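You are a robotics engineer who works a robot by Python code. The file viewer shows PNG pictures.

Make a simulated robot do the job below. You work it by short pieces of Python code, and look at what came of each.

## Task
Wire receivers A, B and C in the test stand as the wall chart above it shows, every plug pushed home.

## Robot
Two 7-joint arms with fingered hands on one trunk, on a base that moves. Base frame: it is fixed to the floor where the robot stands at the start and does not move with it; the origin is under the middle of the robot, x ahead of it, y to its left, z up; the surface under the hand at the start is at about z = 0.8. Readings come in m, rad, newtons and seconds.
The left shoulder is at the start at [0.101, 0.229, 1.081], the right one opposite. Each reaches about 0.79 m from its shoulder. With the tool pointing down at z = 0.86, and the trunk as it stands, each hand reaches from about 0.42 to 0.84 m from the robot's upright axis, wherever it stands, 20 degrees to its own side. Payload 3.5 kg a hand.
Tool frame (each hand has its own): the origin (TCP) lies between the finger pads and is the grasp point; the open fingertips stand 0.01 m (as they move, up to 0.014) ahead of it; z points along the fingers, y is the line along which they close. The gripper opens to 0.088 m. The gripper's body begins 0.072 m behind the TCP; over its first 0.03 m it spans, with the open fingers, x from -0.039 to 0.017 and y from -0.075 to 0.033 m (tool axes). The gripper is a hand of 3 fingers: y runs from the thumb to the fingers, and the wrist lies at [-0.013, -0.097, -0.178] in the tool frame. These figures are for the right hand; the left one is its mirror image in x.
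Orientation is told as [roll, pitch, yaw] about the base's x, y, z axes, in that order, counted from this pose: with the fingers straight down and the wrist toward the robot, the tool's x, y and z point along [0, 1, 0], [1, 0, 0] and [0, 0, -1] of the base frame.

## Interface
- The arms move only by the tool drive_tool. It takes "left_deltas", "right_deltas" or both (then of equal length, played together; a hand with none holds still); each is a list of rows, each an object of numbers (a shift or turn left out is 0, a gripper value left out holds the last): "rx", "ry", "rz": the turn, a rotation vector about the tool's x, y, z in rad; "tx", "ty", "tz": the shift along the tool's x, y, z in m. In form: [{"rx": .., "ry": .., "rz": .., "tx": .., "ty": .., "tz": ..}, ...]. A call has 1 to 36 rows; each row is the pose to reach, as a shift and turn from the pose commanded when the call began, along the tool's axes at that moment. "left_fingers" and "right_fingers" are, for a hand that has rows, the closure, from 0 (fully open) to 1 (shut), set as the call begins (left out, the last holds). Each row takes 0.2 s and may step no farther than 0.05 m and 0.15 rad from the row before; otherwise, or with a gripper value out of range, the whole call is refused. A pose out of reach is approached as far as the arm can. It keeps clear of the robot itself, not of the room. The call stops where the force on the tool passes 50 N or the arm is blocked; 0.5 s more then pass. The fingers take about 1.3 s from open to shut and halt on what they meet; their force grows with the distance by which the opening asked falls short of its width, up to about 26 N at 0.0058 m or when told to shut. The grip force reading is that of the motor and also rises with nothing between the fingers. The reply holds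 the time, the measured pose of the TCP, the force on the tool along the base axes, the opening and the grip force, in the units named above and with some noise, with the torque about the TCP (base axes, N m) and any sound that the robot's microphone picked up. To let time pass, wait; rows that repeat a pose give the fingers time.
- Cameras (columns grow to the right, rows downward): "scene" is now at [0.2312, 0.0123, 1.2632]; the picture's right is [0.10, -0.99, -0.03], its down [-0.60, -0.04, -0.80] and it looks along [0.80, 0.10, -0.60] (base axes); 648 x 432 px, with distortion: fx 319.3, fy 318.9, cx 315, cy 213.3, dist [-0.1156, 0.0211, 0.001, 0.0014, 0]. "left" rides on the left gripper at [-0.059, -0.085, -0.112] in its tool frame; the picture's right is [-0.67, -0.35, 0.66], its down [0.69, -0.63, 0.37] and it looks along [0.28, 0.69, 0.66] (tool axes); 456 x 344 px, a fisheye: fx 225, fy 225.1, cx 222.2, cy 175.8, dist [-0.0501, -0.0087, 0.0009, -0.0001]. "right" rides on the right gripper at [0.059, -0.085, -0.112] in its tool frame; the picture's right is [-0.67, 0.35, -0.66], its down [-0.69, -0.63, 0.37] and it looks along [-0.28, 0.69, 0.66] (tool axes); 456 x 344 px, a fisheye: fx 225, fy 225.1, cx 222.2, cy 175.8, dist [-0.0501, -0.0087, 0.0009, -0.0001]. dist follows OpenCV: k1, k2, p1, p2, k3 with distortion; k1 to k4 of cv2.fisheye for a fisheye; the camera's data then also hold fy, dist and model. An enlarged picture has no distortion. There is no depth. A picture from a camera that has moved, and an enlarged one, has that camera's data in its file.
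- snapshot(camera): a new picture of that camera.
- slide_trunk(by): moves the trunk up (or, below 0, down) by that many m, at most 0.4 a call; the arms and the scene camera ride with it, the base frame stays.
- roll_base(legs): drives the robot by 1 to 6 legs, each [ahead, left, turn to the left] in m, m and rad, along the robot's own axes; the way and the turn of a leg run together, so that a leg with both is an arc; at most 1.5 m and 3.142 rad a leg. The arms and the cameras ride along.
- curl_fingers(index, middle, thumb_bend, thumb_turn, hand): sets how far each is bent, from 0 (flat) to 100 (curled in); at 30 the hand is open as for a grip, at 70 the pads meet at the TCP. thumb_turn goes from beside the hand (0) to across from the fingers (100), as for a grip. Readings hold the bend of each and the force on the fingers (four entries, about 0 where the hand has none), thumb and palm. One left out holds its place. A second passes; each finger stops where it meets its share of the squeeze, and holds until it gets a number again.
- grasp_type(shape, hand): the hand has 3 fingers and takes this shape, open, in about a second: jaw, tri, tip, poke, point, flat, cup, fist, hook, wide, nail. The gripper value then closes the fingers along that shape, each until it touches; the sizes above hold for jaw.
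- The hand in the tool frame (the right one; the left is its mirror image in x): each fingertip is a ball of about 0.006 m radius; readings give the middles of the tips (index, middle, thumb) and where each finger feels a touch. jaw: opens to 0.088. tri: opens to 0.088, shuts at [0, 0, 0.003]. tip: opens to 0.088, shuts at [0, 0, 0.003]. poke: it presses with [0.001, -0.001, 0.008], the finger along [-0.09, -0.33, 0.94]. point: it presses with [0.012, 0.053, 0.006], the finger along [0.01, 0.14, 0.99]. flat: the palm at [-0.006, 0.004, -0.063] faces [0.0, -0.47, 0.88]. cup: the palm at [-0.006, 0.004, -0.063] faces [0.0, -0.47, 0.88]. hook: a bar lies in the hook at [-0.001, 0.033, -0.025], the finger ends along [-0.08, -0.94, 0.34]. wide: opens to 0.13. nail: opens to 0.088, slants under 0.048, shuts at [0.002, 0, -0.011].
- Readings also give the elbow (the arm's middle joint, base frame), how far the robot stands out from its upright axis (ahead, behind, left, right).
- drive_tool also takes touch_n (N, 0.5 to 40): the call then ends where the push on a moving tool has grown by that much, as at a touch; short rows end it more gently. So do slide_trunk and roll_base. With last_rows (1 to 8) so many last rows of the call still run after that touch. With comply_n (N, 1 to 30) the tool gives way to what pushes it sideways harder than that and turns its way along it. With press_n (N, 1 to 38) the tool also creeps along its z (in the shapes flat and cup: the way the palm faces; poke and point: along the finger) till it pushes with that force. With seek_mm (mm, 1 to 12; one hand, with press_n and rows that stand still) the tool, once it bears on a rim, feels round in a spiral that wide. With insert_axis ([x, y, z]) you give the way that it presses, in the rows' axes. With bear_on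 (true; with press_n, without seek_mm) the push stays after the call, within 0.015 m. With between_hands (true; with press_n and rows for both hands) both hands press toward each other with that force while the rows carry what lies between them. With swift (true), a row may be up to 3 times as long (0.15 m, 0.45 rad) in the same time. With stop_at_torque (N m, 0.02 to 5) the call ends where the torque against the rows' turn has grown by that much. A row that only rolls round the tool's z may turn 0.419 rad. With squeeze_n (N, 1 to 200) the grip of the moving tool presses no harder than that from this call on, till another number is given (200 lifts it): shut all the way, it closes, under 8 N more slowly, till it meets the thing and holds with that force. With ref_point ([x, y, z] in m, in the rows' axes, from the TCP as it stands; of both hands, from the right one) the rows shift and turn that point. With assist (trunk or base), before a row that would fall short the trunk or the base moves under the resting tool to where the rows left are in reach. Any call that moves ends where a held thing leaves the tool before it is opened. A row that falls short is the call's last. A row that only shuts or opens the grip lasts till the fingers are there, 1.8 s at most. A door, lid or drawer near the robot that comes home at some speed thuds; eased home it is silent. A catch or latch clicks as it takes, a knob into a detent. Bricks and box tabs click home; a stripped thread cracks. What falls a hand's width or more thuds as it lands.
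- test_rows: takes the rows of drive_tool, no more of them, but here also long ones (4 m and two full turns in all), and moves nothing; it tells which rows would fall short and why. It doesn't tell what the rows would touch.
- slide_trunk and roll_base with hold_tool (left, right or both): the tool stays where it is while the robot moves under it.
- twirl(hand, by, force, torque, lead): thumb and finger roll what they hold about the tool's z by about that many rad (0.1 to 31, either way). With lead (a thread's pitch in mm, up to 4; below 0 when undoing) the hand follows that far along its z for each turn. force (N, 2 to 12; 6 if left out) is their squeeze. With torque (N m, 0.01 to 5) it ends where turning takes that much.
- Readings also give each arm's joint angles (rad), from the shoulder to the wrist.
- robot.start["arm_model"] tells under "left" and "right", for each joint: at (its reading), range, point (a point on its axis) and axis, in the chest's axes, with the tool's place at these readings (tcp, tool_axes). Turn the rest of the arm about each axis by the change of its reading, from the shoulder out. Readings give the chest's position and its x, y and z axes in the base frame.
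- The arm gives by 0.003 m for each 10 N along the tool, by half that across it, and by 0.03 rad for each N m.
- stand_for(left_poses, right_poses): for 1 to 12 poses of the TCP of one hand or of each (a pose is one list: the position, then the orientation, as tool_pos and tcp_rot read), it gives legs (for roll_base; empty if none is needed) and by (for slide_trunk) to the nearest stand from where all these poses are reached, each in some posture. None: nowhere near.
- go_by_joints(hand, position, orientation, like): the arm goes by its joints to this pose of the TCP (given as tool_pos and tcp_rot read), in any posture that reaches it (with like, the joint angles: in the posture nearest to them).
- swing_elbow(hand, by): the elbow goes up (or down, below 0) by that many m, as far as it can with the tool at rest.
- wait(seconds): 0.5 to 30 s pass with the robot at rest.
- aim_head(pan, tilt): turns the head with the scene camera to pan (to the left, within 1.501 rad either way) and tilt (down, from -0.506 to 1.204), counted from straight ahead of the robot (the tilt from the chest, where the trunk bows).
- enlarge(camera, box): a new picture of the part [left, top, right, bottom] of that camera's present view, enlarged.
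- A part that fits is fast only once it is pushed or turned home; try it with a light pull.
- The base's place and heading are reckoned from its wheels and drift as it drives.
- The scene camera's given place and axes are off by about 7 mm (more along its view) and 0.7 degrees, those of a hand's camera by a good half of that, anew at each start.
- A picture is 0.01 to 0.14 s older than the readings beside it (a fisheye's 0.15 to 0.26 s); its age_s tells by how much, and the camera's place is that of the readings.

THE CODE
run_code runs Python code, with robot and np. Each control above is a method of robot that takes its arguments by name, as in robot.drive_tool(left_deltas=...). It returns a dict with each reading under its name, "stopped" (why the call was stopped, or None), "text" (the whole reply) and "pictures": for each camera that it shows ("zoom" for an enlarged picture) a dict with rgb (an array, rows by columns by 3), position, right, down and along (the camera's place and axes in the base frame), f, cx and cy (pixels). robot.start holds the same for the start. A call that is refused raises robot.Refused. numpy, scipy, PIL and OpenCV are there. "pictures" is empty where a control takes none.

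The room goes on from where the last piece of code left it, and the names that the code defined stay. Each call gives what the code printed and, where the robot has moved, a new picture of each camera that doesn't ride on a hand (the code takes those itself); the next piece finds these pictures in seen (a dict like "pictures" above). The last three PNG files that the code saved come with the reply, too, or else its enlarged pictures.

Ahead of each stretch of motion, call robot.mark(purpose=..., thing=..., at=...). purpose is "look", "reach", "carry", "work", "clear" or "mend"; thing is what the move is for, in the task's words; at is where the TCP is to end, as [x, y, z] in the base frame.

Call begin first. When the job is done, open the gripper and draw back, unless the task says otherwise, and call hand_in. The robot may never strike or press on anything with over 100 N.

Request:
begin()

```text
The code runs in /workdir/runs/start0.
time: 0.0
left_tool_pos: [0.4116, 0.3699, 1.3352]
left_tcp_rot: [0.0, 0.001, 0.001]
left_contact_force: [0.2, -0.6, -0.2]
left_torque: [-0.02, 0.02, 0.01]
left_width: 0.0876
left_grip_force: 0.0
left_shape: jaw
left_bend: [30.0, 30.0, 30.0, 97.0]
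left_finger forces: [0.1, 0.0, 0.1, 0.0, 0.1, 0.0]
left_fingertips: [[-0.0049, 0.0489, 0.0019], [0.0089, 0.0502, 0.0027], [-0.0003, -0.0502, 0.0004]]
left_joint angles: [2.885, 1.524, -1.515, 1.283, 2.868, -2.63, 1.477]
left_elbow: [0.1852, 0.4528, 1.2698]
right_tool_pos: [0.4062, -0.0146, 1.259]
right_tcp_rot: [0.001, 0.002, 0.0]
right_contact_force: [0.3, -0.1, 0.0]
right_torque: [0.0, -0.02, 0.0]
right_width: 0.0875
right_grip_force: 0.1
right_shape: jaw
right_bend: [30.0, 30.0, 30.0, 97.0]
right_finger forces: [0.0, 0.0, 0.0, 0.0, 0.1, 0.0]
right_fingertips: [[0.0052, 0.0496, 0.0023], [-0.0092, 0.0499, 0.0027], [-0.0005, -0.0496, 0.0002]]
right_joint angles: [2.843, 0.894, -1.475, 1.566, -1.895, 2.094, -2.569]
right_elbow: [0.2479, -0.2927, 1.3356]
trunk travel left (down, up): [-0.14, 0.315]
robot x, y, heading: [0.0029, -0.0001, 0.004]
stands out: [0.475, 0.236, 0.517, 0.349]
chest position: [0.0513, 0.0015, 1.0556]
chest axes: [[0.9655, -0.0003, -0.2605], [0.0, 1.0, -0.0011], [0.2605, 0.0011, 0.9655]]
head pan, tilt: [0.108, 0.377]
at 0 s; pictures: scene
```

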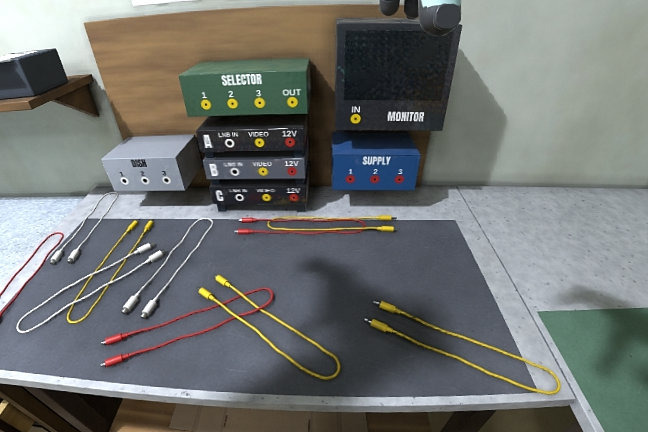

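```python
print(robot.start.keys())
print(robot.start['text'])
print(robot.start['arm_model'])
p=robot.start['pictures']['scene']
print({k:v for k,v in p.items() if k!='rgb'})
r=robot.enlarge(camera='scene',box=[90,50,450,230])
print(r['text'])
print({k:v for k,v in r['pictures']['zoom'].items() if k!='rgb'}, r['pictures']['zoom']['rgb'].shape)
import os; print(os.listdir('.'))
```

```text
dict_keys(['stopped', 'text', 'time', 'left_tool_pos', 'left_tcp_rot', 'left_contact_force', 'left_torque', 'left_width', 'left_grip_force', 'left_shape', 'left_bend', 'left_finger forces', 'left_fingertips', 'left_joint angles', 'left_elbow', 'right_tool_pos', 'right_tcp_rot', 'right_contact_force', 'right_torque', 'right_width', 'right_grip_force', 'right_shape', 'right_bend', 'right_finger forces', 'right_fingertips', 'right_joint angles', 'right_elbow', 'trunk travel left (down, up)', 'robot x, y, heading', 'stands out', 'chest position', 'chest axes', 'head pan, tilt', 'pictures', 'arm_model'])
time: 0.0
left_tool_pos: [0.4116, 0.3699, 1.3352]
left_tcp_rot: [0.0, 0.001, 0.001]
left_contact_force: [0.2, -0.6, -0.2]
left_torque: [-0.02, 0.02, 0.01]
left_width: 0.0876
left_grip_force: 0.0
left_shape: jaw
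left_bend: [30.0, 30.0, 30.0, 97.0]
left_finger forces: [0.1, 0.0, 0.1, 0.0, 0.1, 0.0]
left_fingertips: [[-0.0049, 0.0489, 0.0019], [0.0089, 0.0502, 0.0027], [-0.0003, -0.0502, 0.0004]]
left_joint angles: [2.885, 1.524, -1.515, 1.283, 2.868, -2.63, 1.477]
left_elbow: [0.1852, 0.4528, 1.2698]
right_tool_pos: [0.4062, -0.0146, 1.259]
right_tcp_rot: [0.001, 0.002, 0.0]
right_contact_force: [0.3, -0.1, 0.0]
right_torque: [0.0, -0.02, 0.0]
right_width: 0.0875
right_grip_force: 0.1
right_shape: jaw
right_bend: [30.0, 30.0, 30.0, 97.0]
right_finger forces: [0.0, 0.0, 0.0, 0.0, 0.1, 0.0]
right_fingertips: [[0.0052, 0.0496, 0.0023], [-0.0092, 0.0499, 0.0027], [-0.0005, -0.0496, 0.0002]]
right_joint angles: [2.843, 0.894, -1.475, 1.566, -1.895, 2.094, -2.569]
right_elbow: [0.2479, -0.2927, 1.3356]
trunk travel left (down, up): [-0.14, 0.315]
robot x, y, heading: [0.0029, -0.0001, 0.004]
stands out: [0.475, 0.236, 0.517, 0.349]
chest position: [0.0513, 0.0015, 1.0556]
chest axes: [[0.9655, -0.0003, -0.2605], [0.0, 1.0, -0.0011], [0.2605, 0.0011, 0.9655]]
head pan, tilt: [0.108, 0.377]
{'left': {'at': [2.88485, 1.5228, -1.51564, 1.28299, 2.8674, -2.62969, 1.4762], 'range': [[-1.15192, 2.96706], [-0.40143, 2.56563], [-2.56563, 2.56563], [0.03491, 2.51327], [-2.86234, 2.86234], [-2.86234, 2.86234], [-3.00197, 3.00197]], 'point': [[0.0364, 0.1718, 0.0007], [0.0413, 0.2276, 0.0382], [0.049, 0.2999, 0.0919], [0.0721, 0.4512, 0.2397], [0.0911, 0.4466, 0.3336], [0.1299, 0.3791, 0.5117], [0.1734, 0.3792, 0.4781]], 'axis': [[0.0012, -0.955, -0.2966], [-0.9679, -0.0756, 0.2395], [-0.0845, -0.8, -0.594], [0.9795, 0.0427, -0.1968], [-0.1993, 0.3468, -0.9165], [-0.923, -0.0819, -0.376], [-0.791, -0.0013, 0.6118]], 'slides': [False, False, False, False, False, False, False], 'tcp': [0.2702, 0.3668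, 0.3657], 'tool_axes': [[-0.0007, 1.0, 0.0013], [0.9647, 0.0003, 0.2635], [0.2635, 0.0014, -0.9647]]}, 'right': {'at': [2.84401, 0.89396, -1.47498, 1.56486, -1.89543, 2.0937, -2.56982], 'range': [[-1.15192, 2.96706], [-0.40143, 2.56563], [-2.56563, 2.56563], [0.03491, 2.51327], [-2.86234, 2.86234], [-2.86234, 2.86234], [-3.00197, 3.00197]], 'point': [[0.0365, -0.1742, 0.0004], [0.0423, -0.2301, 0.0375], [0.0639, -0.2573, 0.1209], [0.1166, -0.2934, 0.3239], [0.1301, -0.2152, 0.3778], [0.1441, -0.0302, 0.4358], [0.1876, -0.0301, 0.4021]], 'axis': [[-0.0006, -0.9557, 0.2945], [0.9569, -0.0861, -0.2772], [0.2402, -0.3015, 0.9227], [-0.9682, -0.0052, 0.2503], [0.0721, 0.9516, 0.2987], [0.1067, 0.7296, -0.6756], [0.7897, 0.0021, -0.6134]], 'slides': [False, False, False, False, False, False, False], 'tcp': [0.2841, -0.0171, 0.2896], 'tool_axes': [[-0.0013, 1.0, 0.0017], [0.9652, 0.0008, 0.2615], [0.2615, 0.002, -0.9652]]}}
{'position': array([0.2312, 0.0123, 1.2632]), 'right': array([ 0.105 , -0.9941, -0.0272]), 'down': array([-0.5953, -0.0409, -0.8025]), 'along': array([ 0.7966,  0.1005, -0.5961]), 'f': 319.3, 'cx': 315.0, 'cy': 213.3, 'fy': 318.9, 'dist': array([-0.1156,  0.0211,  0.001 ,  0.0014,  0.    ]), 'model': 'radial', 'age_s': 0.04}
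1.66 times; it has an f, cx and cy of its own
{'position': array([0.2312, 0.0123, 1.2632]), 'right': array([ 0.105 , -0.9941, -0.0272]), 'down': array([-0.5953, -0.0409, -0.8025]), 'along': array([ 0.7966,  0.1005, -0.5961]), 'f': 530.1, 'cx': 412.0, 'cy': 353.3, 'age_s': 0.04} (436, 648, 3)
['now.json', '.link', '.new', '.mark', '.shown', 'printed.txt', 'pics']
at 0 s; pictures: 002_zoom.png
```

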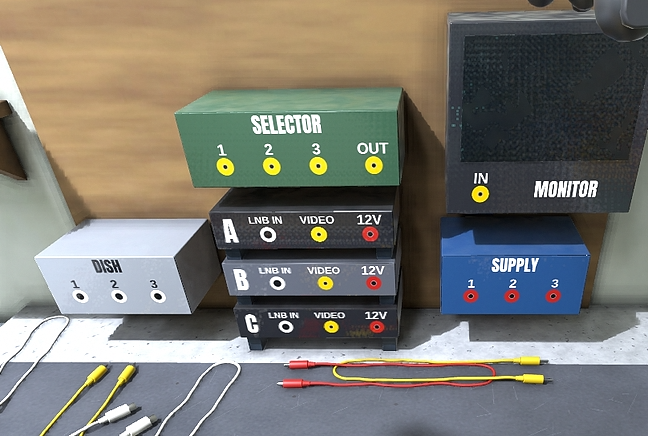

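```python
import pickle
from PIL import Image
views={}
views['s0']=robot.start['pictures']['scene']
robot.mark(purpose='look',thing='wall chart',at=[0.4062,-0.0146,1.259])
r=robot.aim_head(pan=0.25,tilt=-0.3)
print(r['text'])
```

```text
time: 1.4
left_tool_pos: [0.4113, 0.37, 1.3353]
left_tcp_rot: [-0.002, 0.003, 0.001]
left_contact_force: [-0.6, -0.7, 1.5]
left_torque: [0.0, -0.01, 0.02]
left_width: 0.0876
left_grip_force: 0.0
left_shape: jaw
left_bend: [30.0, 30.0, 30.0, 97.0]
left_finger forces: [0.1, 0.1, 0.0, 0.0, 0.0, 0.0]
left_fingertips: [[-0.0049, 0.0489, 0.0019], [0.0089, 0.0502, 0.0027], [-0.0003, -0.0502, 0.0004]]
left_joint angles: [2.887, 1.522, -1.517, 1.281, 2.869, -2.632, 1.477]
left_elbow: [0.1852, 0.4528, 1.2698]
right_tool_pos: [0.4061, -0.0143, 1.2591]
right_tcp_rot: [0.0, 0.004, 0.0]
right_contact_force: [-0.6, 0.0, 0.4]
right_torque: [0.03, 0.01, 0.02]
right_width: 0.0875
right_grip_force: 0.0
right_shape: jaw
right_bend: [30.0, 30.0, 30.0, 97.0]
right_finger forces: [0.0, 0.0, 0.0, 0.1, 0.0, 0.1]
right_fingertips: [[0.0052, 0.0496, 0.0023], [-0.0092, 0.0499, 0.0027], [-0.0005, -0.0496, 0.0002]]
right_joint angles: [2.845, 0.892, -1.477, 1.562, -1.895, 2.094, -2.573]
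right_elbow: [0.2484, -0.2896, 1.3346]
trunk travel left (down, up): [-0.14, 0.315]
robot x, y, heading: [0.0029, -0.0001, 0.004]
stands out: [0.475, 0.236, 0.517, 0.348]
chest position: [0.0513, 0.0015, 1.0556]
chest axes: [[0.9655, -0.0003, -0.2605], [0.0, 1.0, -0.0011], [0.2605, 0.0011, 0.9655]]
head pan, tilt: [0.251, -0.298]
at 1 s; pictures: scene
```

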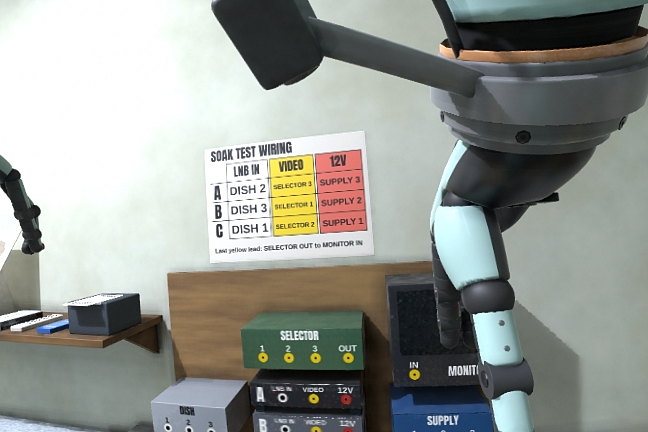

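```python
views['s1']=seen['scene']
r=robot.enlarge(camera='scene',box=[195,120,385,275])
views['chart']=r['pictures']['zoom']
print({k:v for k,v in seen['scene'].items() if k!='rgb'})
```

```text
{'position': array([0.2327, 0.0229, 1.3308]), 'right': array([ 0.2397, -0.9688, -0.0636]), 'down': array([ 0.0263,  0.0719, -0.9971]), 'along': array([0.9705, 0.2373, 0.0428]), 'f': 319.3, 'cx': 315.0, 'cy': 213.3, 'fy': 318.9, 'dist': array([-0.1156,  0.0211,  0.001 ,  0.0014,  0.    ]), 'model': 'radial', 'age_s': 0.056}
at 1 s; pictures: 005_zoom.png
```

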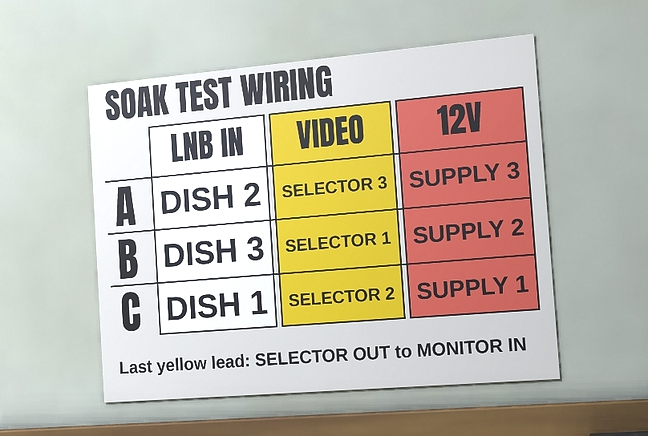

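```python
robot.mark(purpose='look',thing='leads on the bench',at=[0.4062,-0.0146,1.259])
r=robot.aim_head(pan=0.5,tilt=0.42)
print(r['head pan, tilt'])
```

```text
[0.499, 0.419]
at 3 s; pictures: scene
```

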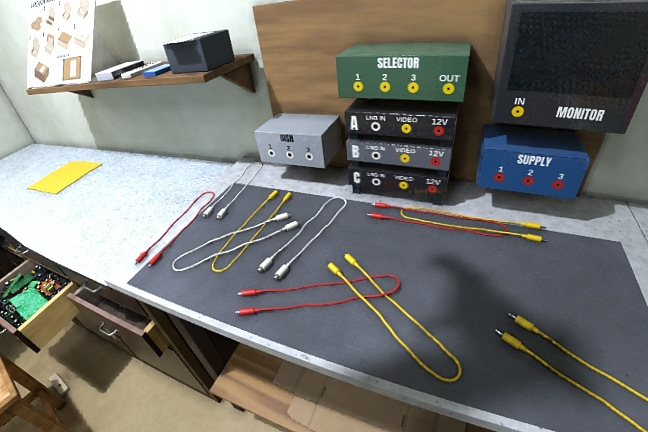

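```python
import cv2
views['s2']=seen['scene']
def zoom(cam,box,name=None):
    r=robot.enlarge(camera=cam,box=box)
    p=r['pictures']['zoom']
    if name: views[name]=p
    return p
def save(p,fn,scale=1):
    im=p['rgb'] if isinstance(p,dict) else p
    im=np.ascontiguousarray(im).astype(np.uint8)
    if scale!=1: im=cv2.resize(im,None,fx=scale,fy=scale,interpolation=cv2.INTER_CUBIC)
    Image.fromarray(im).save(fn)
a=zoom('scene',[120,150,360,310],'z2a')
b=zoom('scene',[225,240,385,340],'z2b')
c=zoom('scene',[335,60,475,210],'z2c')
```

```text
at 3 s; pictures: 008_zoom.png, 009_zoom.png, 010_zoom.png
```

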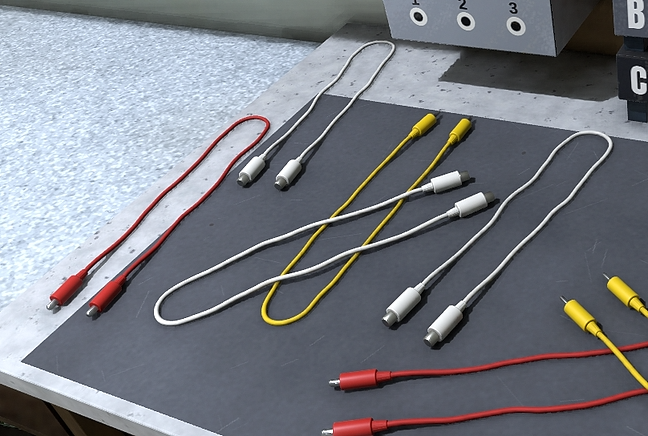

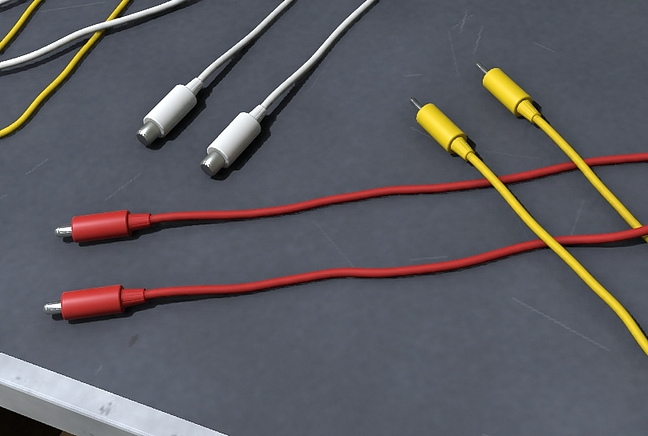

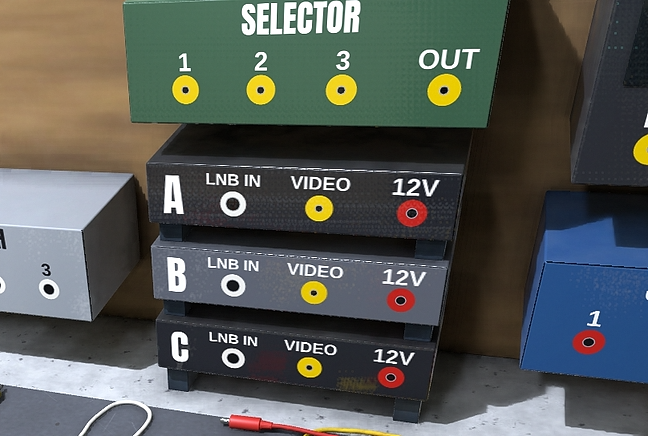

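```python
for c in ['left','right']:
    r=robot.snapshot(camera=c)
    views[c+'0']=r['pictures'][c]
    print(c,{k:v for k,v in views[c+'0'].items() if k!='rgb'})
    save(views[c+'0'],c+'0.png',2)
```

```text
left {'position': array([0.3269, 0.3111, 1.4478]), 'right': array([-0.3481, -0.6711, -0.6546]), 'down': array([-0.6297,  0.6847, -0.3671]), 'along': array([ 0.6945,  0.2844, -0.6609]), 'f': 225.0, 'cx': 222.2, 'cy': 175.8, 'fy': 225.1, 'dist': array([-0.0501, -0.0087,  0.0009, -0.0001]), 'model': 'fisheye', 'age_s': 0.17}
right {'position': array([0.3189, 0.0456, 1.3721]), 'right': array([ 0.3519, -0.6683,  0.6554]), 'down': array([-0.6301, -0.6868, -0.3622]), 'along': array([ 0.6923, -0.2855, -0.6628]), 'f': 225.0, 'cx': 222.2, 'cy': 175.8, 'fy': 225.1, 'dist': array([-0.0501, -0.0087,  0.0009, -0.0001]), 'model': 'fisheye', 'age_s': 0.221}
at 3 s; pictures: left0.png, right0.png
```

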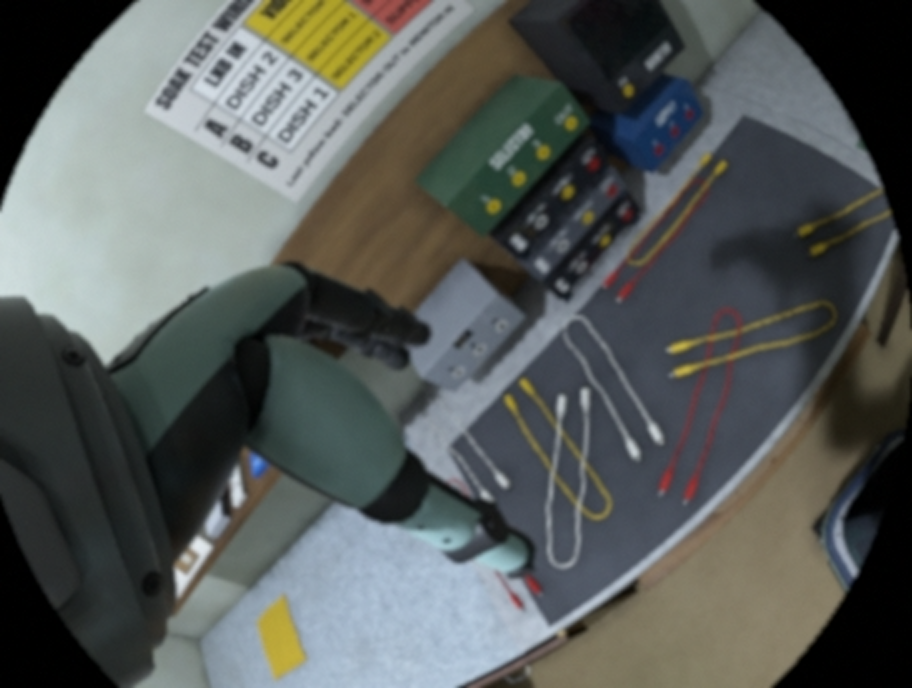

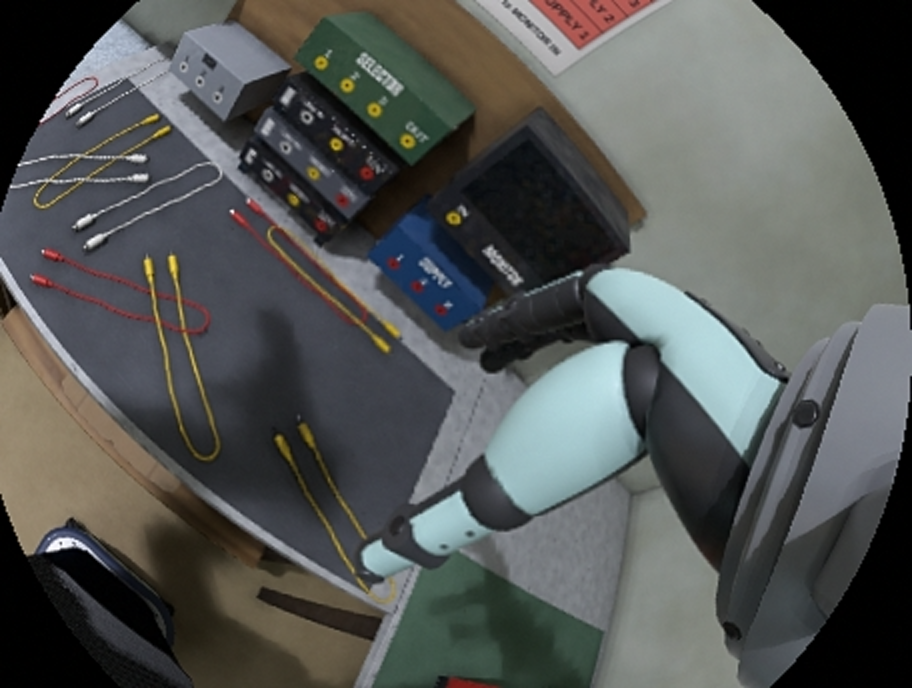

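```python
from scipy.spatial.transform import Rotation as Rot
from scipy.optimize import least_squares
np.set_printoptions(precision=4,suppress=True,linewidth=160)
def camR(p):
    R=np.array([p['right'],p['down'],p['along']],float).T
    u,s,vt=np.linalg.svd(R); return u@vt
def KK(p): return np.array([[p['f'],0,p['cx']],[0,p.get('fy',p['f']),p['cy']],[0,0,1.]])
def undist(p,uv):
    uv=np.array(uv,float).reshape(-1,1,2)
    m=p.get('model')
    if m=='fisheye': n=cv2.fisheye.undistortPoints(uv,KK(p),np.array(p['dist'],float))
    elif m=='radial': n=cv2.undistortPointsIter(uv,KK(p),np.array(p['dist'],float),None,None,(3,100,1e-9))
    else: n=(uv-[p['cx'],p['cy']])/[p['f'],p.get('fy',p['f'])]
    n=n.reshape(-1,2); d=np.c_[n,np.ones(len(n))]
    return d/np.linalg.norm(d,axis=1)[:,None]
def ray(p,uv): return np.array(p['position'],float),(camR(p)@undist(p,uv)[0])
def projc(p,Xc):
    Xc=np.array(Xc,float).reshape(-1,3)
    m=p.get('model')
    if m=='fisheye':
        r=np.hypot(Xc[:,0],Xc[:,1]); th=np.arctan2(r,Xc[:,2]); k=p['dist']
        td=th*(1+k[0]*th**2+k[1]*th**4+k[2]*th**6+k[3]*th**8)
        n=Xc[:,:2]*(td/np.maximum(r,1e-12))[:,None]
    else:
        n=Xc[:,:2]/Xc[:,2:]
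        if m=='radial':
            k=p['dist']; r2=(n**2).sum(1); x,y=n.T
            g=1+k[0]*r2+k[1]*r2**2+k[4]*r2**3
            n=np.c_[x*g+2*k[2]*x*y+k[3]*(r2+2*x*x), y*g+k[2]*(r2+2*y*y)+2*k[3]*x*y]
    return n*[p['f'],p.get('fy',p['f'])]+[p['cx'],p['cy']]
def proj(p,X):
    X=np.array(X,float).reshape(-1,3)
    return projc(p,(X-p['position'])@camR(p))
def onz(p,uv,z):
    o,d=ray(p,uv); return o+d*(z-o[2])/d[2]
def onplane(p,uv,P0,n):
    o,d=ray(p,uv); n=np.array(n,float); return o+d*((np.array(P0)-o)@n)/(d@n)
def tri(obs):
    A=np.zeros((3,3));b=np.zeros(3);rs=[]
    for p,uv in obs:
        o,d=ray(p,uv); M=np.eye(3)-np.outer(d,d); A+=M;b+=M@o; rs.append((o,M))
    X=np.linalg.solve(A,b)
    return X,[round(float(np.linalg.norm(M@(X-o))),4) for o,M in rs]
s0,s1,s2,L0,R0=[views[k] for k in ['s0','s1','s2','left0','right0']]
pts={'S1':[(205,104),(263,357),(358,86.5),(247,103),(160.5,31.5)],
'SO':[(293,102),(348,357),(449,90),(286,61.5),(204,71)],
'MI':[(356,118),(414,374),(518,111),(314,45),(227,109)],
'D1':[(123,180),None,(271,153),(228.5,186),(92,33.5)],
'D3':[(166,180),None,(309,156),(250.5,163),(109,48.5)],
'P3':[(399,179),None,(558,184),(345,57),(221,155)],
'P1':[(350,179),None,(499,177),(330,75),(197,131.5)],
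'CV':[(267,197.5),None,(404,184.5),(302.5,120),(146.5,99.5)],
'AV':[(259.5,142),(316,399),(406,128),(284,95.5),(167.5,72)],
'matBR':[(454,220),None,(619,242),(372,57.5),(227,194)],
'Y2a':[(222,282),None,(351,259),(339,173.5),(86.3,132.5)],
'W3a':[(131,303),None,(266,264),(317,225),(42,110.5)],
'R2b':[(116,360),None,(247,311.5),(345.5,245),(21,140.5)],
}
for k,v in pts.items():
    obs=[(p,u) for p,u in zip([s0,s1,s2,L0,R0],v) if u is not None]
    print(k,*tri(obs))
```

```text
S1 [0.8476 0.3008 1.0722] [0.0082, 0.0075, 0.0056, 0.0083, 0.0118]
SO [0.8633 0.1235 1.0694] [0.0056, 0.0056, 0.0054, 0.0064, 0.0099]
MI [ 0.8748 -0.0028  1.0334] [0.0049, 0.0057, 0.0037, 0.006, 0.0083]
D1 [0.8358 0.5501 0.8963] [0.0135, 0.0109, 0.0101, 0.0144]
D3 [0.8431 0.4382 0.8955] [0.0118, 0.0089, 0.0082, 0.0126]
P3 [ 0.8824 -0.1111  0.8906] [0.0088, 0.0059, 0.0057, 0.0091]
P1 [0.8729 0.002  0.8918] [0.0086, 0.0063, 0.0058, 0.0091]
CV [0.8608 0.2003 0.8417] [0.0092, 0.0063, 0.0083, 0.0074]
AV [0.858  0.1998 0.9838] [0.0076, 0.0073, 0.006, 0.009, 0.0076]
matBR [ 0.8679 -0.2544  0.7896] [0.007, 0.0059, 0.0068, 0.0066]
Y2a [0.6338 0.2453 0.7926] [0.0111, 0.0054, 0.0094, 0.0072]
W3a [0.5567 0.4014 0.7982] [0.0095, 0.0078, 0.0079, 0.0095]
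R2b [0.4466 0.3675 0.7945] [0.0091, 0.0091, 0.0081, 0.0102]
at 3 s; pictures: none, as the robot has not moved
```

```python
a=zoom('right',[80,10,240,170],'zR0a')
b=zoom('left',[215,30,365,200],'zL0a')
c=zoom('scene',[230,230,338,330],'z2d')
print(a['rgb'].shape,b['rgb'].shape,c['rgb'].shape)
print({k:v for k,v in a.items() if k!='rgb'})
print({k:v for k,v in c.items() if k!='rgb'})
```

```text
(456, 456, 3) (456, 456, 3) (436, 648, 3)
{'position': array([0.3189, 0.0456, 1.3721]), 'right': array([ 0.3519, -0.6683,  0.6554]), 'down': array([-0.6301, -0.6868, -0.3622]), 'along': array([ 0.6923, -0.2855, -0.6628]), 'f': 363.5, 'cx': 408.7, 'cy': 465.1, 'age_s': 0.221}
{'position': array([0.2183, 0.0492, 1.2623]), 'right': array([ 0.4619, -0.8783, -0.1236]), 'down': array([-0.5826, -0.1953, -0.789 ]), 'along': array([ 0.6688,  0.4364, -0.6019]), 'f': 1352.9, 'cx': 459.2, 'cy': -70.8, 'age_s': 0.035}
at 3 s; pictures: 013_zoom.png, 014_zoom.png, 015_zoom.png
```

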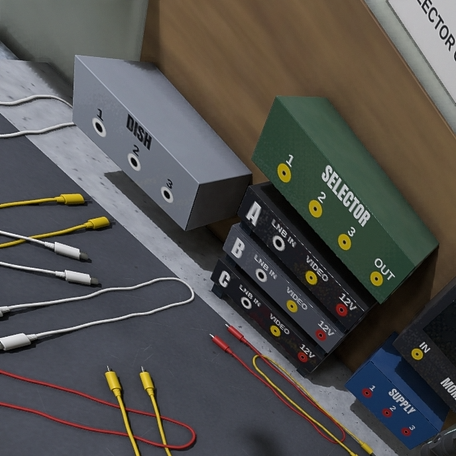

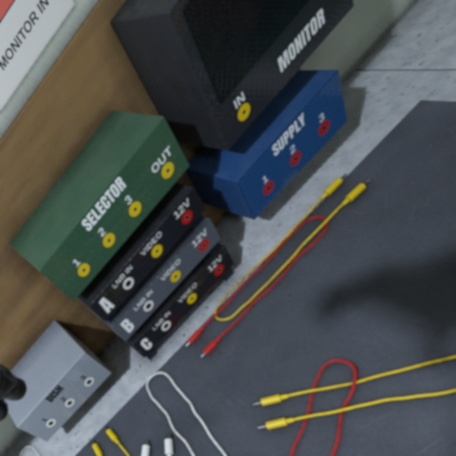

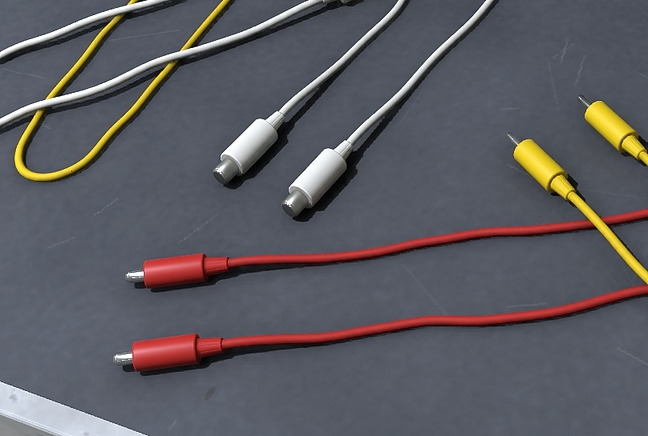

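```python
p=views['z2d']; z=0.798
def seg(pts):
    P=[onz(p,u,z) for u in pts]; print([np.round(np.linalg.norm(P[i+1]-P[i])*1000,1) for i in range(len(P)-1)],P[0],P[-1]); return P
P=seg([(114,360),(134,357),(198,349),(222,346)])
def dia(u1,u2,P):
    o,d1=ray(p,u1);o,d2=ray(p,u2); return np.arccos(d1@d2)*np.linalg.norm(P-o)
print('red dia',dia((165,337),(169,368),P[1]))
P=seg([(294,205),(303,194),(334,159),(348,146)]); print('white dia',dia((305,168),(329,187),P[1]),dia((283,203),(301,215),P[1]))
P=seg([(508,134),(523,150),(556,184),(574,200)]); print('yel dia',dia((527,172),(547,155),P[1]))

def rectify(p,C,ex,ey,half=0.016,n=129):
    g=np.linspace(-half,half,n); U,V=np.meshgrid(g,g)
    X=np.array(C)+U[...,None]*np.array(ex)+V[...,None]*np.array(ey)
    uv=proj(p,X.reshape(-1,3)).reshape(n,n,2).astype(np.float32)
    return cv2.remap(np.ascontiguousarray(p['rgb']).astype(np.uint8),uv[...,0],uv[...,1],cv2.INTER_CUBIC),g
SK={'S1':[0.848,0.301,1.072],'S2':[0.852,0.248,1.071],'S3':[0.857,0.194,1.070],'SO':[0.863,0.1235,1.069],'MI':[0.875,-0.003,1.033],
'D1':[0.836,0.550,0.896],'D2':[0.839,0.494,0.896],'D3':[0.843,0.438,0.8955],
'P1':[0.873,0.002,0.892],'P2':[0.878,-0.054,0.891],'P3':[0.882,-0.111,0.8906]}
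for r_,z_ in zip('ABC',[0.984,0.913,0.842]):
    for c_,y_,x_ in zip('LVR',[0.265,0.2,0.135],[0.854,0.859,0.864]): SK[r_+c_]=[x_,y_,z_]
SK={k:np.array(v) for k,v in SK.items()}
def zoom_at(cam,base,X,w=54,h=None):
    u,v=proj(base,X)[0]; H,W=base['rgb'].shape[:2]; h=h or w*H/W
    l=float(np.clip(u-w,0,W-2*w)); t=float(np.clip(v-h,0,H-2*h))
    return zoom(cam,[int(l),int(t),int(l+2*w),int(t+2*h)])
groups={'sel':['S1','S2','S3','SO'],'dish':['D1','D2','D3'],'sup':['P1','P2','P3'],'mon':['MI'],'A':['AL','AV','AR'],'B':['BL','BV','BR'],'C':['CL','CV','CR']}
Z0={}
tiles=[]
for cam,base,w in [('scene',s2,56),('right',R0,40),('left',L0,40)]:
    row=[]
    for g,ks in groups.items():
        zz=zoom_at(cam,base,np.mean([SK[k] for k in ks],0),w,w if cam!='scene' else None)
        for k in ks:
            Z0[cam,k]=zz
            row.append(rectify(zz,SK[k],[0.07,-0.9975,0],[0,0,-1],0.028,113)[0])
    tiles+= [np.hstack(row[:10]),np.hstack(row[10:])]
save(np.vstack(tiles),'t.png')
```

```text
[np.float64(8.5), np.float64(27.1), np.float64(10.2)] [0.4248 0.3873 0.798 ] [0.4486 0.3482 0.798 ]
red dia 0.012663779160193527
[np.float64(7.2), np.float64(24.1), np.float64(9.9)] [0.5249 0.3621 0.798 ] [0.5658 0.3578 0.798 ]
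white dia 0.01419670600022063 0.009974178725396519
[np.float64(12.9), np.float64(26.6), np.float64(12.7)] [0.6004 0.2892 0.798 ] [0.5748 0.2438 0.798 ]
yel dia 0.01217738648759049
at 3 s; pictures: t.png
```

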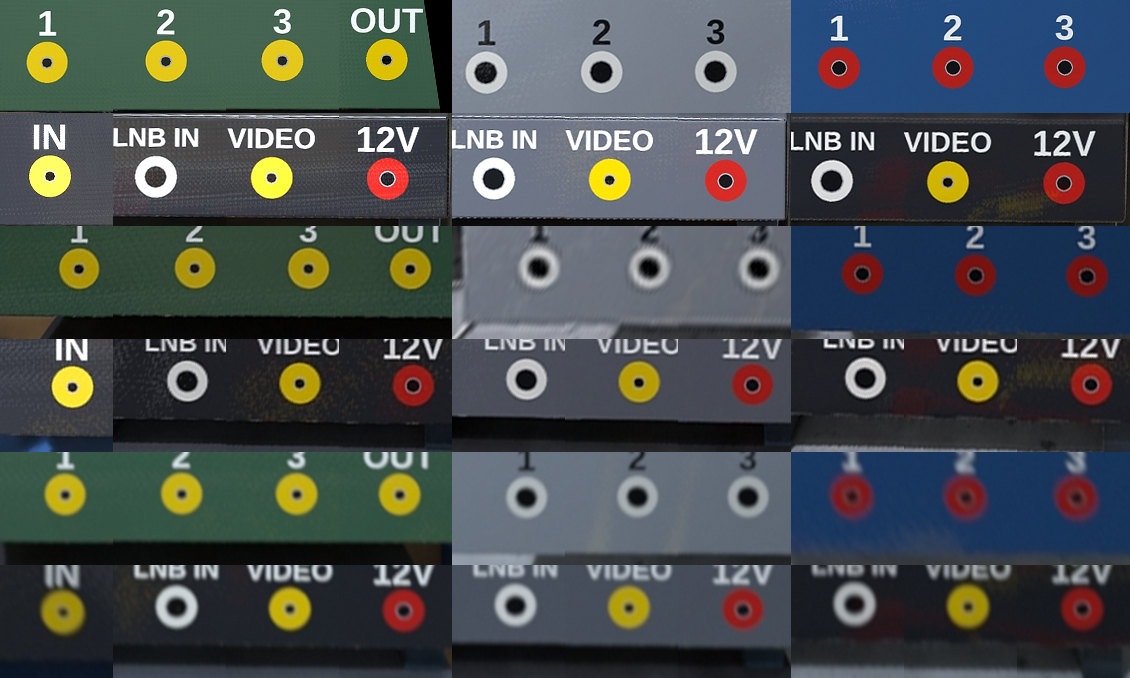

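```python
def kind(k):
    if k[0]=='D' or k[1]=='L': return 'W'
    if k[0]=='P' or k[1]=='R': return 'R'
    return 'Y'
HOLE={'W':0.0053,'R':0.0036,'Y':0.0024}
def ring_detect(p,C,k,ey=(0.07,-0.9975,0),half=0.028,pc=None):
    pc=pc or p
    n=int(round(2*half/0.00025))+1
    im,g=rectify(dict(pc,rgb=p['rgb']),C,ey,[0,0,-1],half,n)
    f=im.astype(np.float32); kd=kind(k)
    if kd=='W': s=f.min(2)
    elif kd=='R': s=f[...,0]-np.maximum(f[...,1],f[...,2])
    else: s=np.minimum(f[...,0],f[...,1])-f[...,2]
    s=np.maximum(s,0)
    m=52; t=np.arange(-m,m+1)*0.00025; rr=np.hypot(*np.meshgrid(t,t))
    T=cv2.GaussianBlur(((rr<0.0101)&(rr>HOLE[kd])).astype(np.float32),(0,0),1.5)
    mask=(rr<0.0128).astype(np.float32)
    r=cv2.matchTemplate(s,T,cv2.TM_CCOEFF_NORMED,mask=mask); r=np.nan_to_num(r,nan=-1,posinf=-1,neginf=-1)
    j,i=np.unravel_index(np.argmax(r),r.shape); sc=r[j,i]
    if not(0<i<r.shape[1]-1 and 0<j<r.shape[0]-1): return None,0
    di=0.5*(r[j,i-1]-r[j,i+1])/(r[j,i-1]-2*r[j,i]+r[j,i+1]); dj=0.5*(r[j-1,i]-r[j+1,i])/(r[j-1,i]-2*r[j,i]+r[j+1,i])
    X=np.array(C)+(-half+(i+di+m)*0.00025)*np.array(ey)+(-half+(j+dj+m)*0.00025)*np.array([0,0,-1])
    return proj(pc,X)[0],float(sc)
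OBS=[]  # (cam, viewid, stand id, pose dict, key, unit dir in camera, sigma)
def addobs(cam,vid,sid,p,k,uv,sig):
    OBS.append(dict(cam=cam,vid=vid,sid=sid,o=np.array(p['position'],float),R=camR(p),k=k,d=undist(p,uv)[0],sig=sig))
for (cam,k),zz in Z0.items():
    uv,sc=ring_detect(zz,SK[k],k)
    if sc>0.7: addobs(cam,cam+'_a',0,zz,k,uv,0.0004 if cam=='scene' else 0.0006)
    else: print('miss',cam,k,sc)
for vid,pp in [('s0',s0),('s1',s1)]:
    for k in SK:
        u=proj(pp,SK[k])[0]
        if not(10<u[0]<638 and 10<u[1]<422): continue
        uv,sc=ring_detect(pp,SK[k],k)
        if sc>0.75: addobs('scene',vid,0,pp,k,uv,0.001)
        else: print('miss',vid,k,round(sc,2))
CAMS=['scene','right','left']; KS=list(SK)
CAL={c:np.zeros(6) for c in CAMS}
def solve_ba(verbose=True):
    vids=sorted({o['vid'] for o in OBS}); sids=sorted({o['sid'] for o in OBS}-{0})
    ci=np.array([CAMS.index(o['cam']) for o in OBS]); ki=np.array([KS.index(o['k']) for o in OBS]); vi=np.array([vids.index(o['vid']) for o in OBS])
    si=np.array([0 if o['sid']==0 else 1+sids.index(o['sid']) for o in OBS])
    O=np.array([o['o'] for o in OBS]); RR=np.array([o['R'] for o in OBS]); D=np.array([o['d'] for o in OBS]); S=np.array([o['sig'] for o in OBS])
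    nk=len(KS); nv=len(vids); ns=len(sids)
    ps=np.array([[.012,.012,.012,.005,.005,.008],[.007,.007,.007,.003,.003,.0045],[.007,.007,.007,.003,.003,.0045]])*np.array([.7,.7,.7,1,1,1])
    def f(x):
        c=x[:18].reshape(3,6); X=x[18:18+3*nk].reshape(nk,3); v=x[18+3*nk:18+3*nk+6*nv].reshape(nv,6); s=np.vstack([np.zeros(3),x[18+3*nk+6*nv:].reshape(ns,3)])
        P=X[ki]; ss=s[si]; cs,sn=np.cos(ss[:,2]),np.sin(ss[:,2]); dx=P[:,0]-0.86; dy=P[:,1]-0.2
        P=np.c_[0.86+cs*dx-sn*dy+ss[:,0],0.2+sn*dx+cs*dy+ss[:,1],P[:,2]]
        q=np.einsum('nji,nj->ni',RR,P-O)-c[ci,3:]-v[vi,3:]
        q=Rot.from_rotvec(c[ci,:3]+v[vi,:3]).inv().apply(q); q/=np.linalg.norm(q,axis=1)[:,None]
        res=[((q-D)/S[:,None]).ravel(),(c/ps).ravel(),(v/np.array([.001]*3+[.0003]*3)).ravel(),(s[1:]/0.03).ravel()]
        for g in groups.values():
            idx=[KS.index(k) for k in g]; res.append((X[idx,2]-X[idx,2].mean())/0.0002)
        return np.concatenate(res)
    x0=np.r_[np.ravel([CAL[c] for c in CAMS]),np.ravel([SK[k] for k in KS]),np.zeros(6*nv+3*ns)]
    so=least_squares(f,x0,loss='soft_l1',f_scale=2,x_scale=0.001)
    x=so.x; cov=np.linalg.inv(so.jac.T@so.jac); sd=np.sqrt(np.diag(cov))
    for i,c in enumerate(CAMS):
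        CAL[c]=x[6*i:6*i+6]
        if verbose: print(c,CAL[c],sd[6*i:6*i+6])
    for i,k in enumerate(KS): SK[k]=x[18+3*i:21+3*i]
    ST=dict(zip(sids,x[18+3*nk+6*nv:].reshape(ns,3))); ST[0]=np.zeros(3)
    rr=np.linalg.norm(so.fun[:3*len(OBS)].reshape(-1,3),axis=1)
    if verbose:
        print('rms',{v:round(float(np.sqrt((rr[vi==i]**2).mean())),2) for i,v in enumerate(vids)},'sd pt',sd[18:21],ST)
    return ST
ST=solve_ba()
for k in KS: print(k,SK[k])
def cor(p,cam):
    R=camR(p); c=CAL[cam]; R2=R@Rot.from_rotvec(c[:3]).as_matrix()
    return dict(p,position=np.array(p['position'])+R@c[3:],right=R2[:,0],down=R2[:,1],along=R2[:,2])
for k,v in pts.items():
    obs=[(cor(p,c),u) for p,c,u in zip([s0,s1,s2,L0,R0],['scene']*3+['left','right'],v) if u is not None]
    print(k,*tri(obs))
```

```text
miss right D1 0
miss s0 D1 0
miss s0 D2 0.67
miss s0 D3 0.7
miss s1 D1 0
scene [ 0.0052  0.0167  0.0027  0.0014 -0.0024  0.0053] [0.0031 0.0027 0.0015 0.002  0.0021 0.0016]
right [ 0.0015 -0.0024 -0.0041 -0.0004  0.0006  0.0011] [0.0029 0.0029 0.0025 0.0018 0.0019 0.0022]
left [ 0.0013  0.0015  0.002  -0.0001  0.0019 -0.0018] [0.0032 0.0037 0.0022 0.0027 0.0023 0.0021]
rms {'left_a': 0.17, 'right_a': 0.25, 's0': 0.16, 's1': 0.18, 'scene_a': 0.16} sd pt [0.0078 0.0033 0.0045] {0: array([0., 0., 0.])}
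S1 [0.8565 0.2958 1.0713]
S2 [0.8598 0.2399 1.0713]
S3 [0.8631 0.1842 1.0712]
SO [0.867  0.1182 1.0712]
MI [ 0.8751 -0.009   1.0352]
D1 [0.8418 0.5437 0.8937]
D2 [0.845  0.4881 0.8937]
D3 [0.8482 0.4323 0.8937]
P1 [ 0.8749 -0.0039  0.8927]
P2 [ 0.8781 -0.0597  0.8927]
P3 [ 0.8813 -0.1157  0.8927]
AL [0.8589 0.2603 0.9846]
AV [0.8628 0.1943 0.9846]
AR [0.8667 0.1283 0.9846]
BL [0.8588 0.2602 0.9136]
BV [0.8627 0.1942 0.9136]
BR [0.8665 0.1283 0.9136]
CL [0.8586 0.2601 0.8426]
CV [0.8624 0.1941 0.8426]
CR [0.8662 0.1282 0.8426]
S1 [0.8564 0.2955 1.0713] [0.0016, 0.0007, 0.0008, 0.001, 0.0008]
SO [0.8681 0.117  1.07  ] [0.0004, 0.002, 0.0019, 0.0004, 0.0001]
MI [ 0.8767 -0.0093  1.0351] [0.0011, 0.0004, 0.0005, 0.0002, 0.0011]
D1 [0.8469 0.5478 0.8913] [0.0028, 0.0011, 0.002, 0.003]
D3 [0.8518 0.4339 0.8921] [0.0015, 0.0008, 0.0004, 0.0012]
P3 [ 0.8812 -0.1163  0.8936] [0.001, 0.0004, 0.0004, 0.0011]
P1 [ 0.8733 -0.0038  0.8938] [0.0009, 0.0001, 0.0009, 0.0017]
CV [0.8644 0.1939 0.842 ] [0.0019, 0.0012, 0.0011, 0.0025]
AV [0.8635 0.1933 0.9843] [0.0007, 0.0047, 0.0015, 0.0016, 0.0031]
matBR [ 0.8639 -0.2578  0.7956] [0.0022, 0.0021, 0.0019, 0.0061]
Y2a [0.6371 0.24   0.7936] [0.0029, 0.002, 0.0016, 0.0008]
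W3a [0.562  0.3969 0.7973] [0.0007, 0.0004, 0.0011, 0.0012]
R2b [0.4517 0.3636 0.794 ] [0.0004, 0.002, 0.0009, 0.0021]
at 3 s; pictures: none, as the robot has not moved
```

```python
S2=cor(s2,'scene'); S0=cor(s0,'scene'); LL=cor(L0,'left'); RR0=cor(R0,'right')
print('mat FL',tri([(S2,(127,285)),(LL,(275,312.5))]))
for u in [(0,379),(200,397),(400,405),(570,401)]: print('edge',onz(S0,u,0.79))
print('base corner',tri([(LL,(436,223)),(RR0,(35,264))]))
# top-down map
def topmap(p,z=0.797,x0=0.3,x1=0.95,y0=-0.45,y1=0.85,res=0.001):
    xs=np.arange(x1,x0,-res); ys=np.arange(y1,y0,-res); Y,X=np.meshgrid(ys,xs)
    P=np.c_[X.ravel(),Y.ravel(),np.full(X.size,z)]
    uv=proj(p,P).reshape(*X.shape,2).astype(np.float32)
    im=cv2.remap(np.ascontiguousarray(p['rgb']).astype(np.uint8),uv[...,0],uv[...,1],cv2.INTER_CUBIC)
    return im,(x1,y1,res)
def grid(im,meta,step=0.1):
    x1,y1,res=meta; im=im.copy()
    for x in np.arange(-1,2,step):
        r=int(round((x1-x)/res))
        if 0<=r<im.shape[0]: im[r,::4]=(0,255,255); cv2.putText(im,'%.2f'%x,(2,r-2),0,0.4,(0,255,255),1)
    for y in np.arange(-2,2,step):
        c=int(round((y1-y)/res))
        if 0<=c<im.shape[1]: im[::4,c]=(0,255,255); cv2.putText(im,'%.2f'%y,(c+2,12),0,0.4,(0,255,255),1)
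    return im
a,m=topmap(S2); b,_=topmap(S0)
a[:,800:]=b[:,800:]
save(grid(a,m),'top.png')

R00=np.array([[0,1,0],[1,0,0],[0,0,-1.]]).T
def rpy2R(rpy): return Rot.from_euler('xyz',rpy).as_matrix()@R00
def R2rpy(R): return Rot.from_matrix(R@R00.T).as_euler('xyz')
def gripR(hand,az,th=np.radians(30),roll=0.0,opt='B'):
    a=np.array([np.cos(az),np.sin(az),0]); up=np.array([0,0,1.]); l=np.cross(up,a)
    z=a*np.sin(th)-up*np.cos(th)
    s=(1 if hand=='right' else -1)*(1 if opt=='B' else -1)
    y=l*s; x=np.cross(y,z)
    return Rot.from_rotvec(a*roll).as_matrix()@np.c_[x,y,z]
AZ=0.059; NI=np.array([np.cos(AZ),np.sin(AZ),0])
def pose6(P,R): return [float(v) for v in np.r_[P,R2rpy(R)]]
print(robot.stand_for(right_poses=[pose6(SK[k]-0.02*NI,gripR('right',AZ)) for k in ['CV','CR','AV','P1','P3','S1','SO']])['text'])
print(robot.stand_for(left_poses=[pose6(SK[k]-0.02*NI,gripR('left',AZ)) for k in ['CL','AL','D1','D3']])['text'])
```

```text
mat FL (array([0.4023, 0.6674, 0.7843]), [0.002, 0.002])
edge [0.391  0.5499 0.79  ]
edge [0.4158 0.2051 0.79  ]
edge [ 0.4304 -0.0813  0.79  ]
edge [ 0.4413 -0.3318  0.79  ]
base corner (array([0.2717, 0.1037, 0.7746]), [0.0111, 0.0111])
legs: [[0.3, 0.15, 0.0]]
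by: 0.0
legs: [[0.3, 0.075, 0.0]]
by: 0.0
at 3 s; pictures: scene, top.png
```

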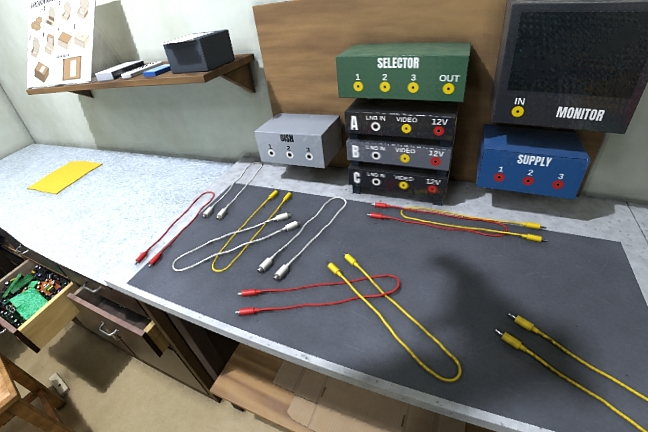

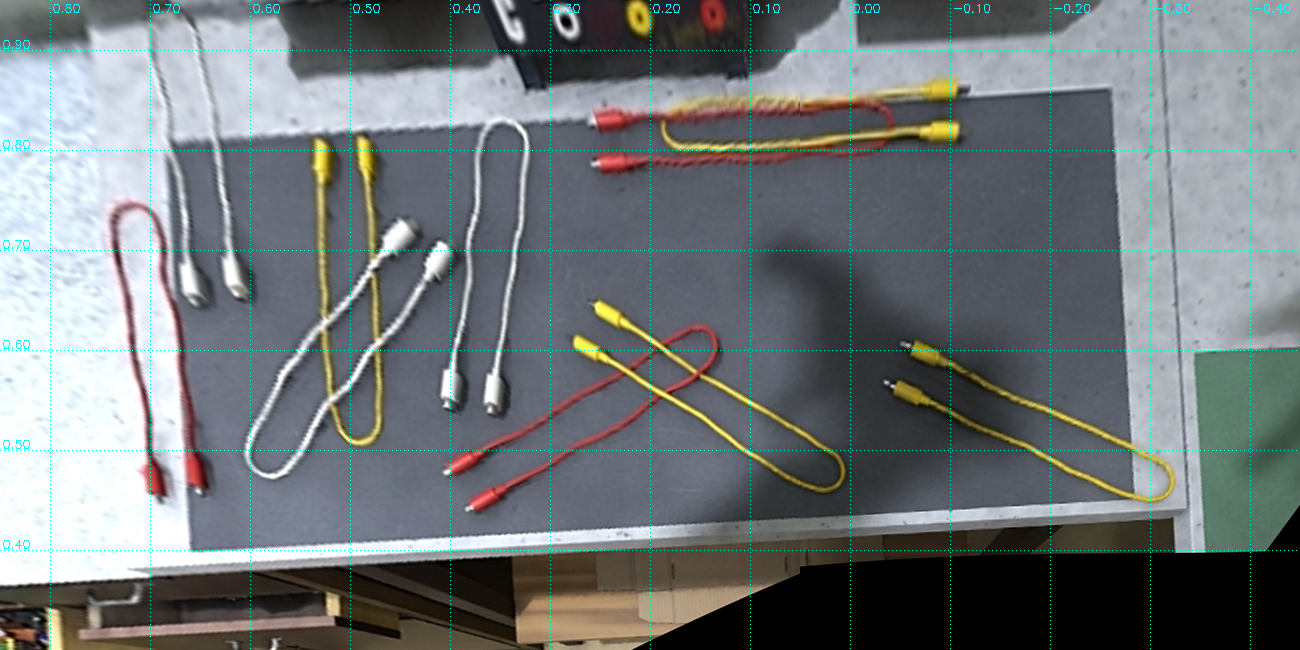

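```python
a=zoom('right',[10,140,210,340],'zR0b')
b=zoom('left',[240,130,450,340],'zL0b')
c=zoom('scene',[0,230,300,430],'z2e')
```

```text
at 3 s; pictures: 040_zoom.png, 041_zoom.png, 042_zoom.png
```

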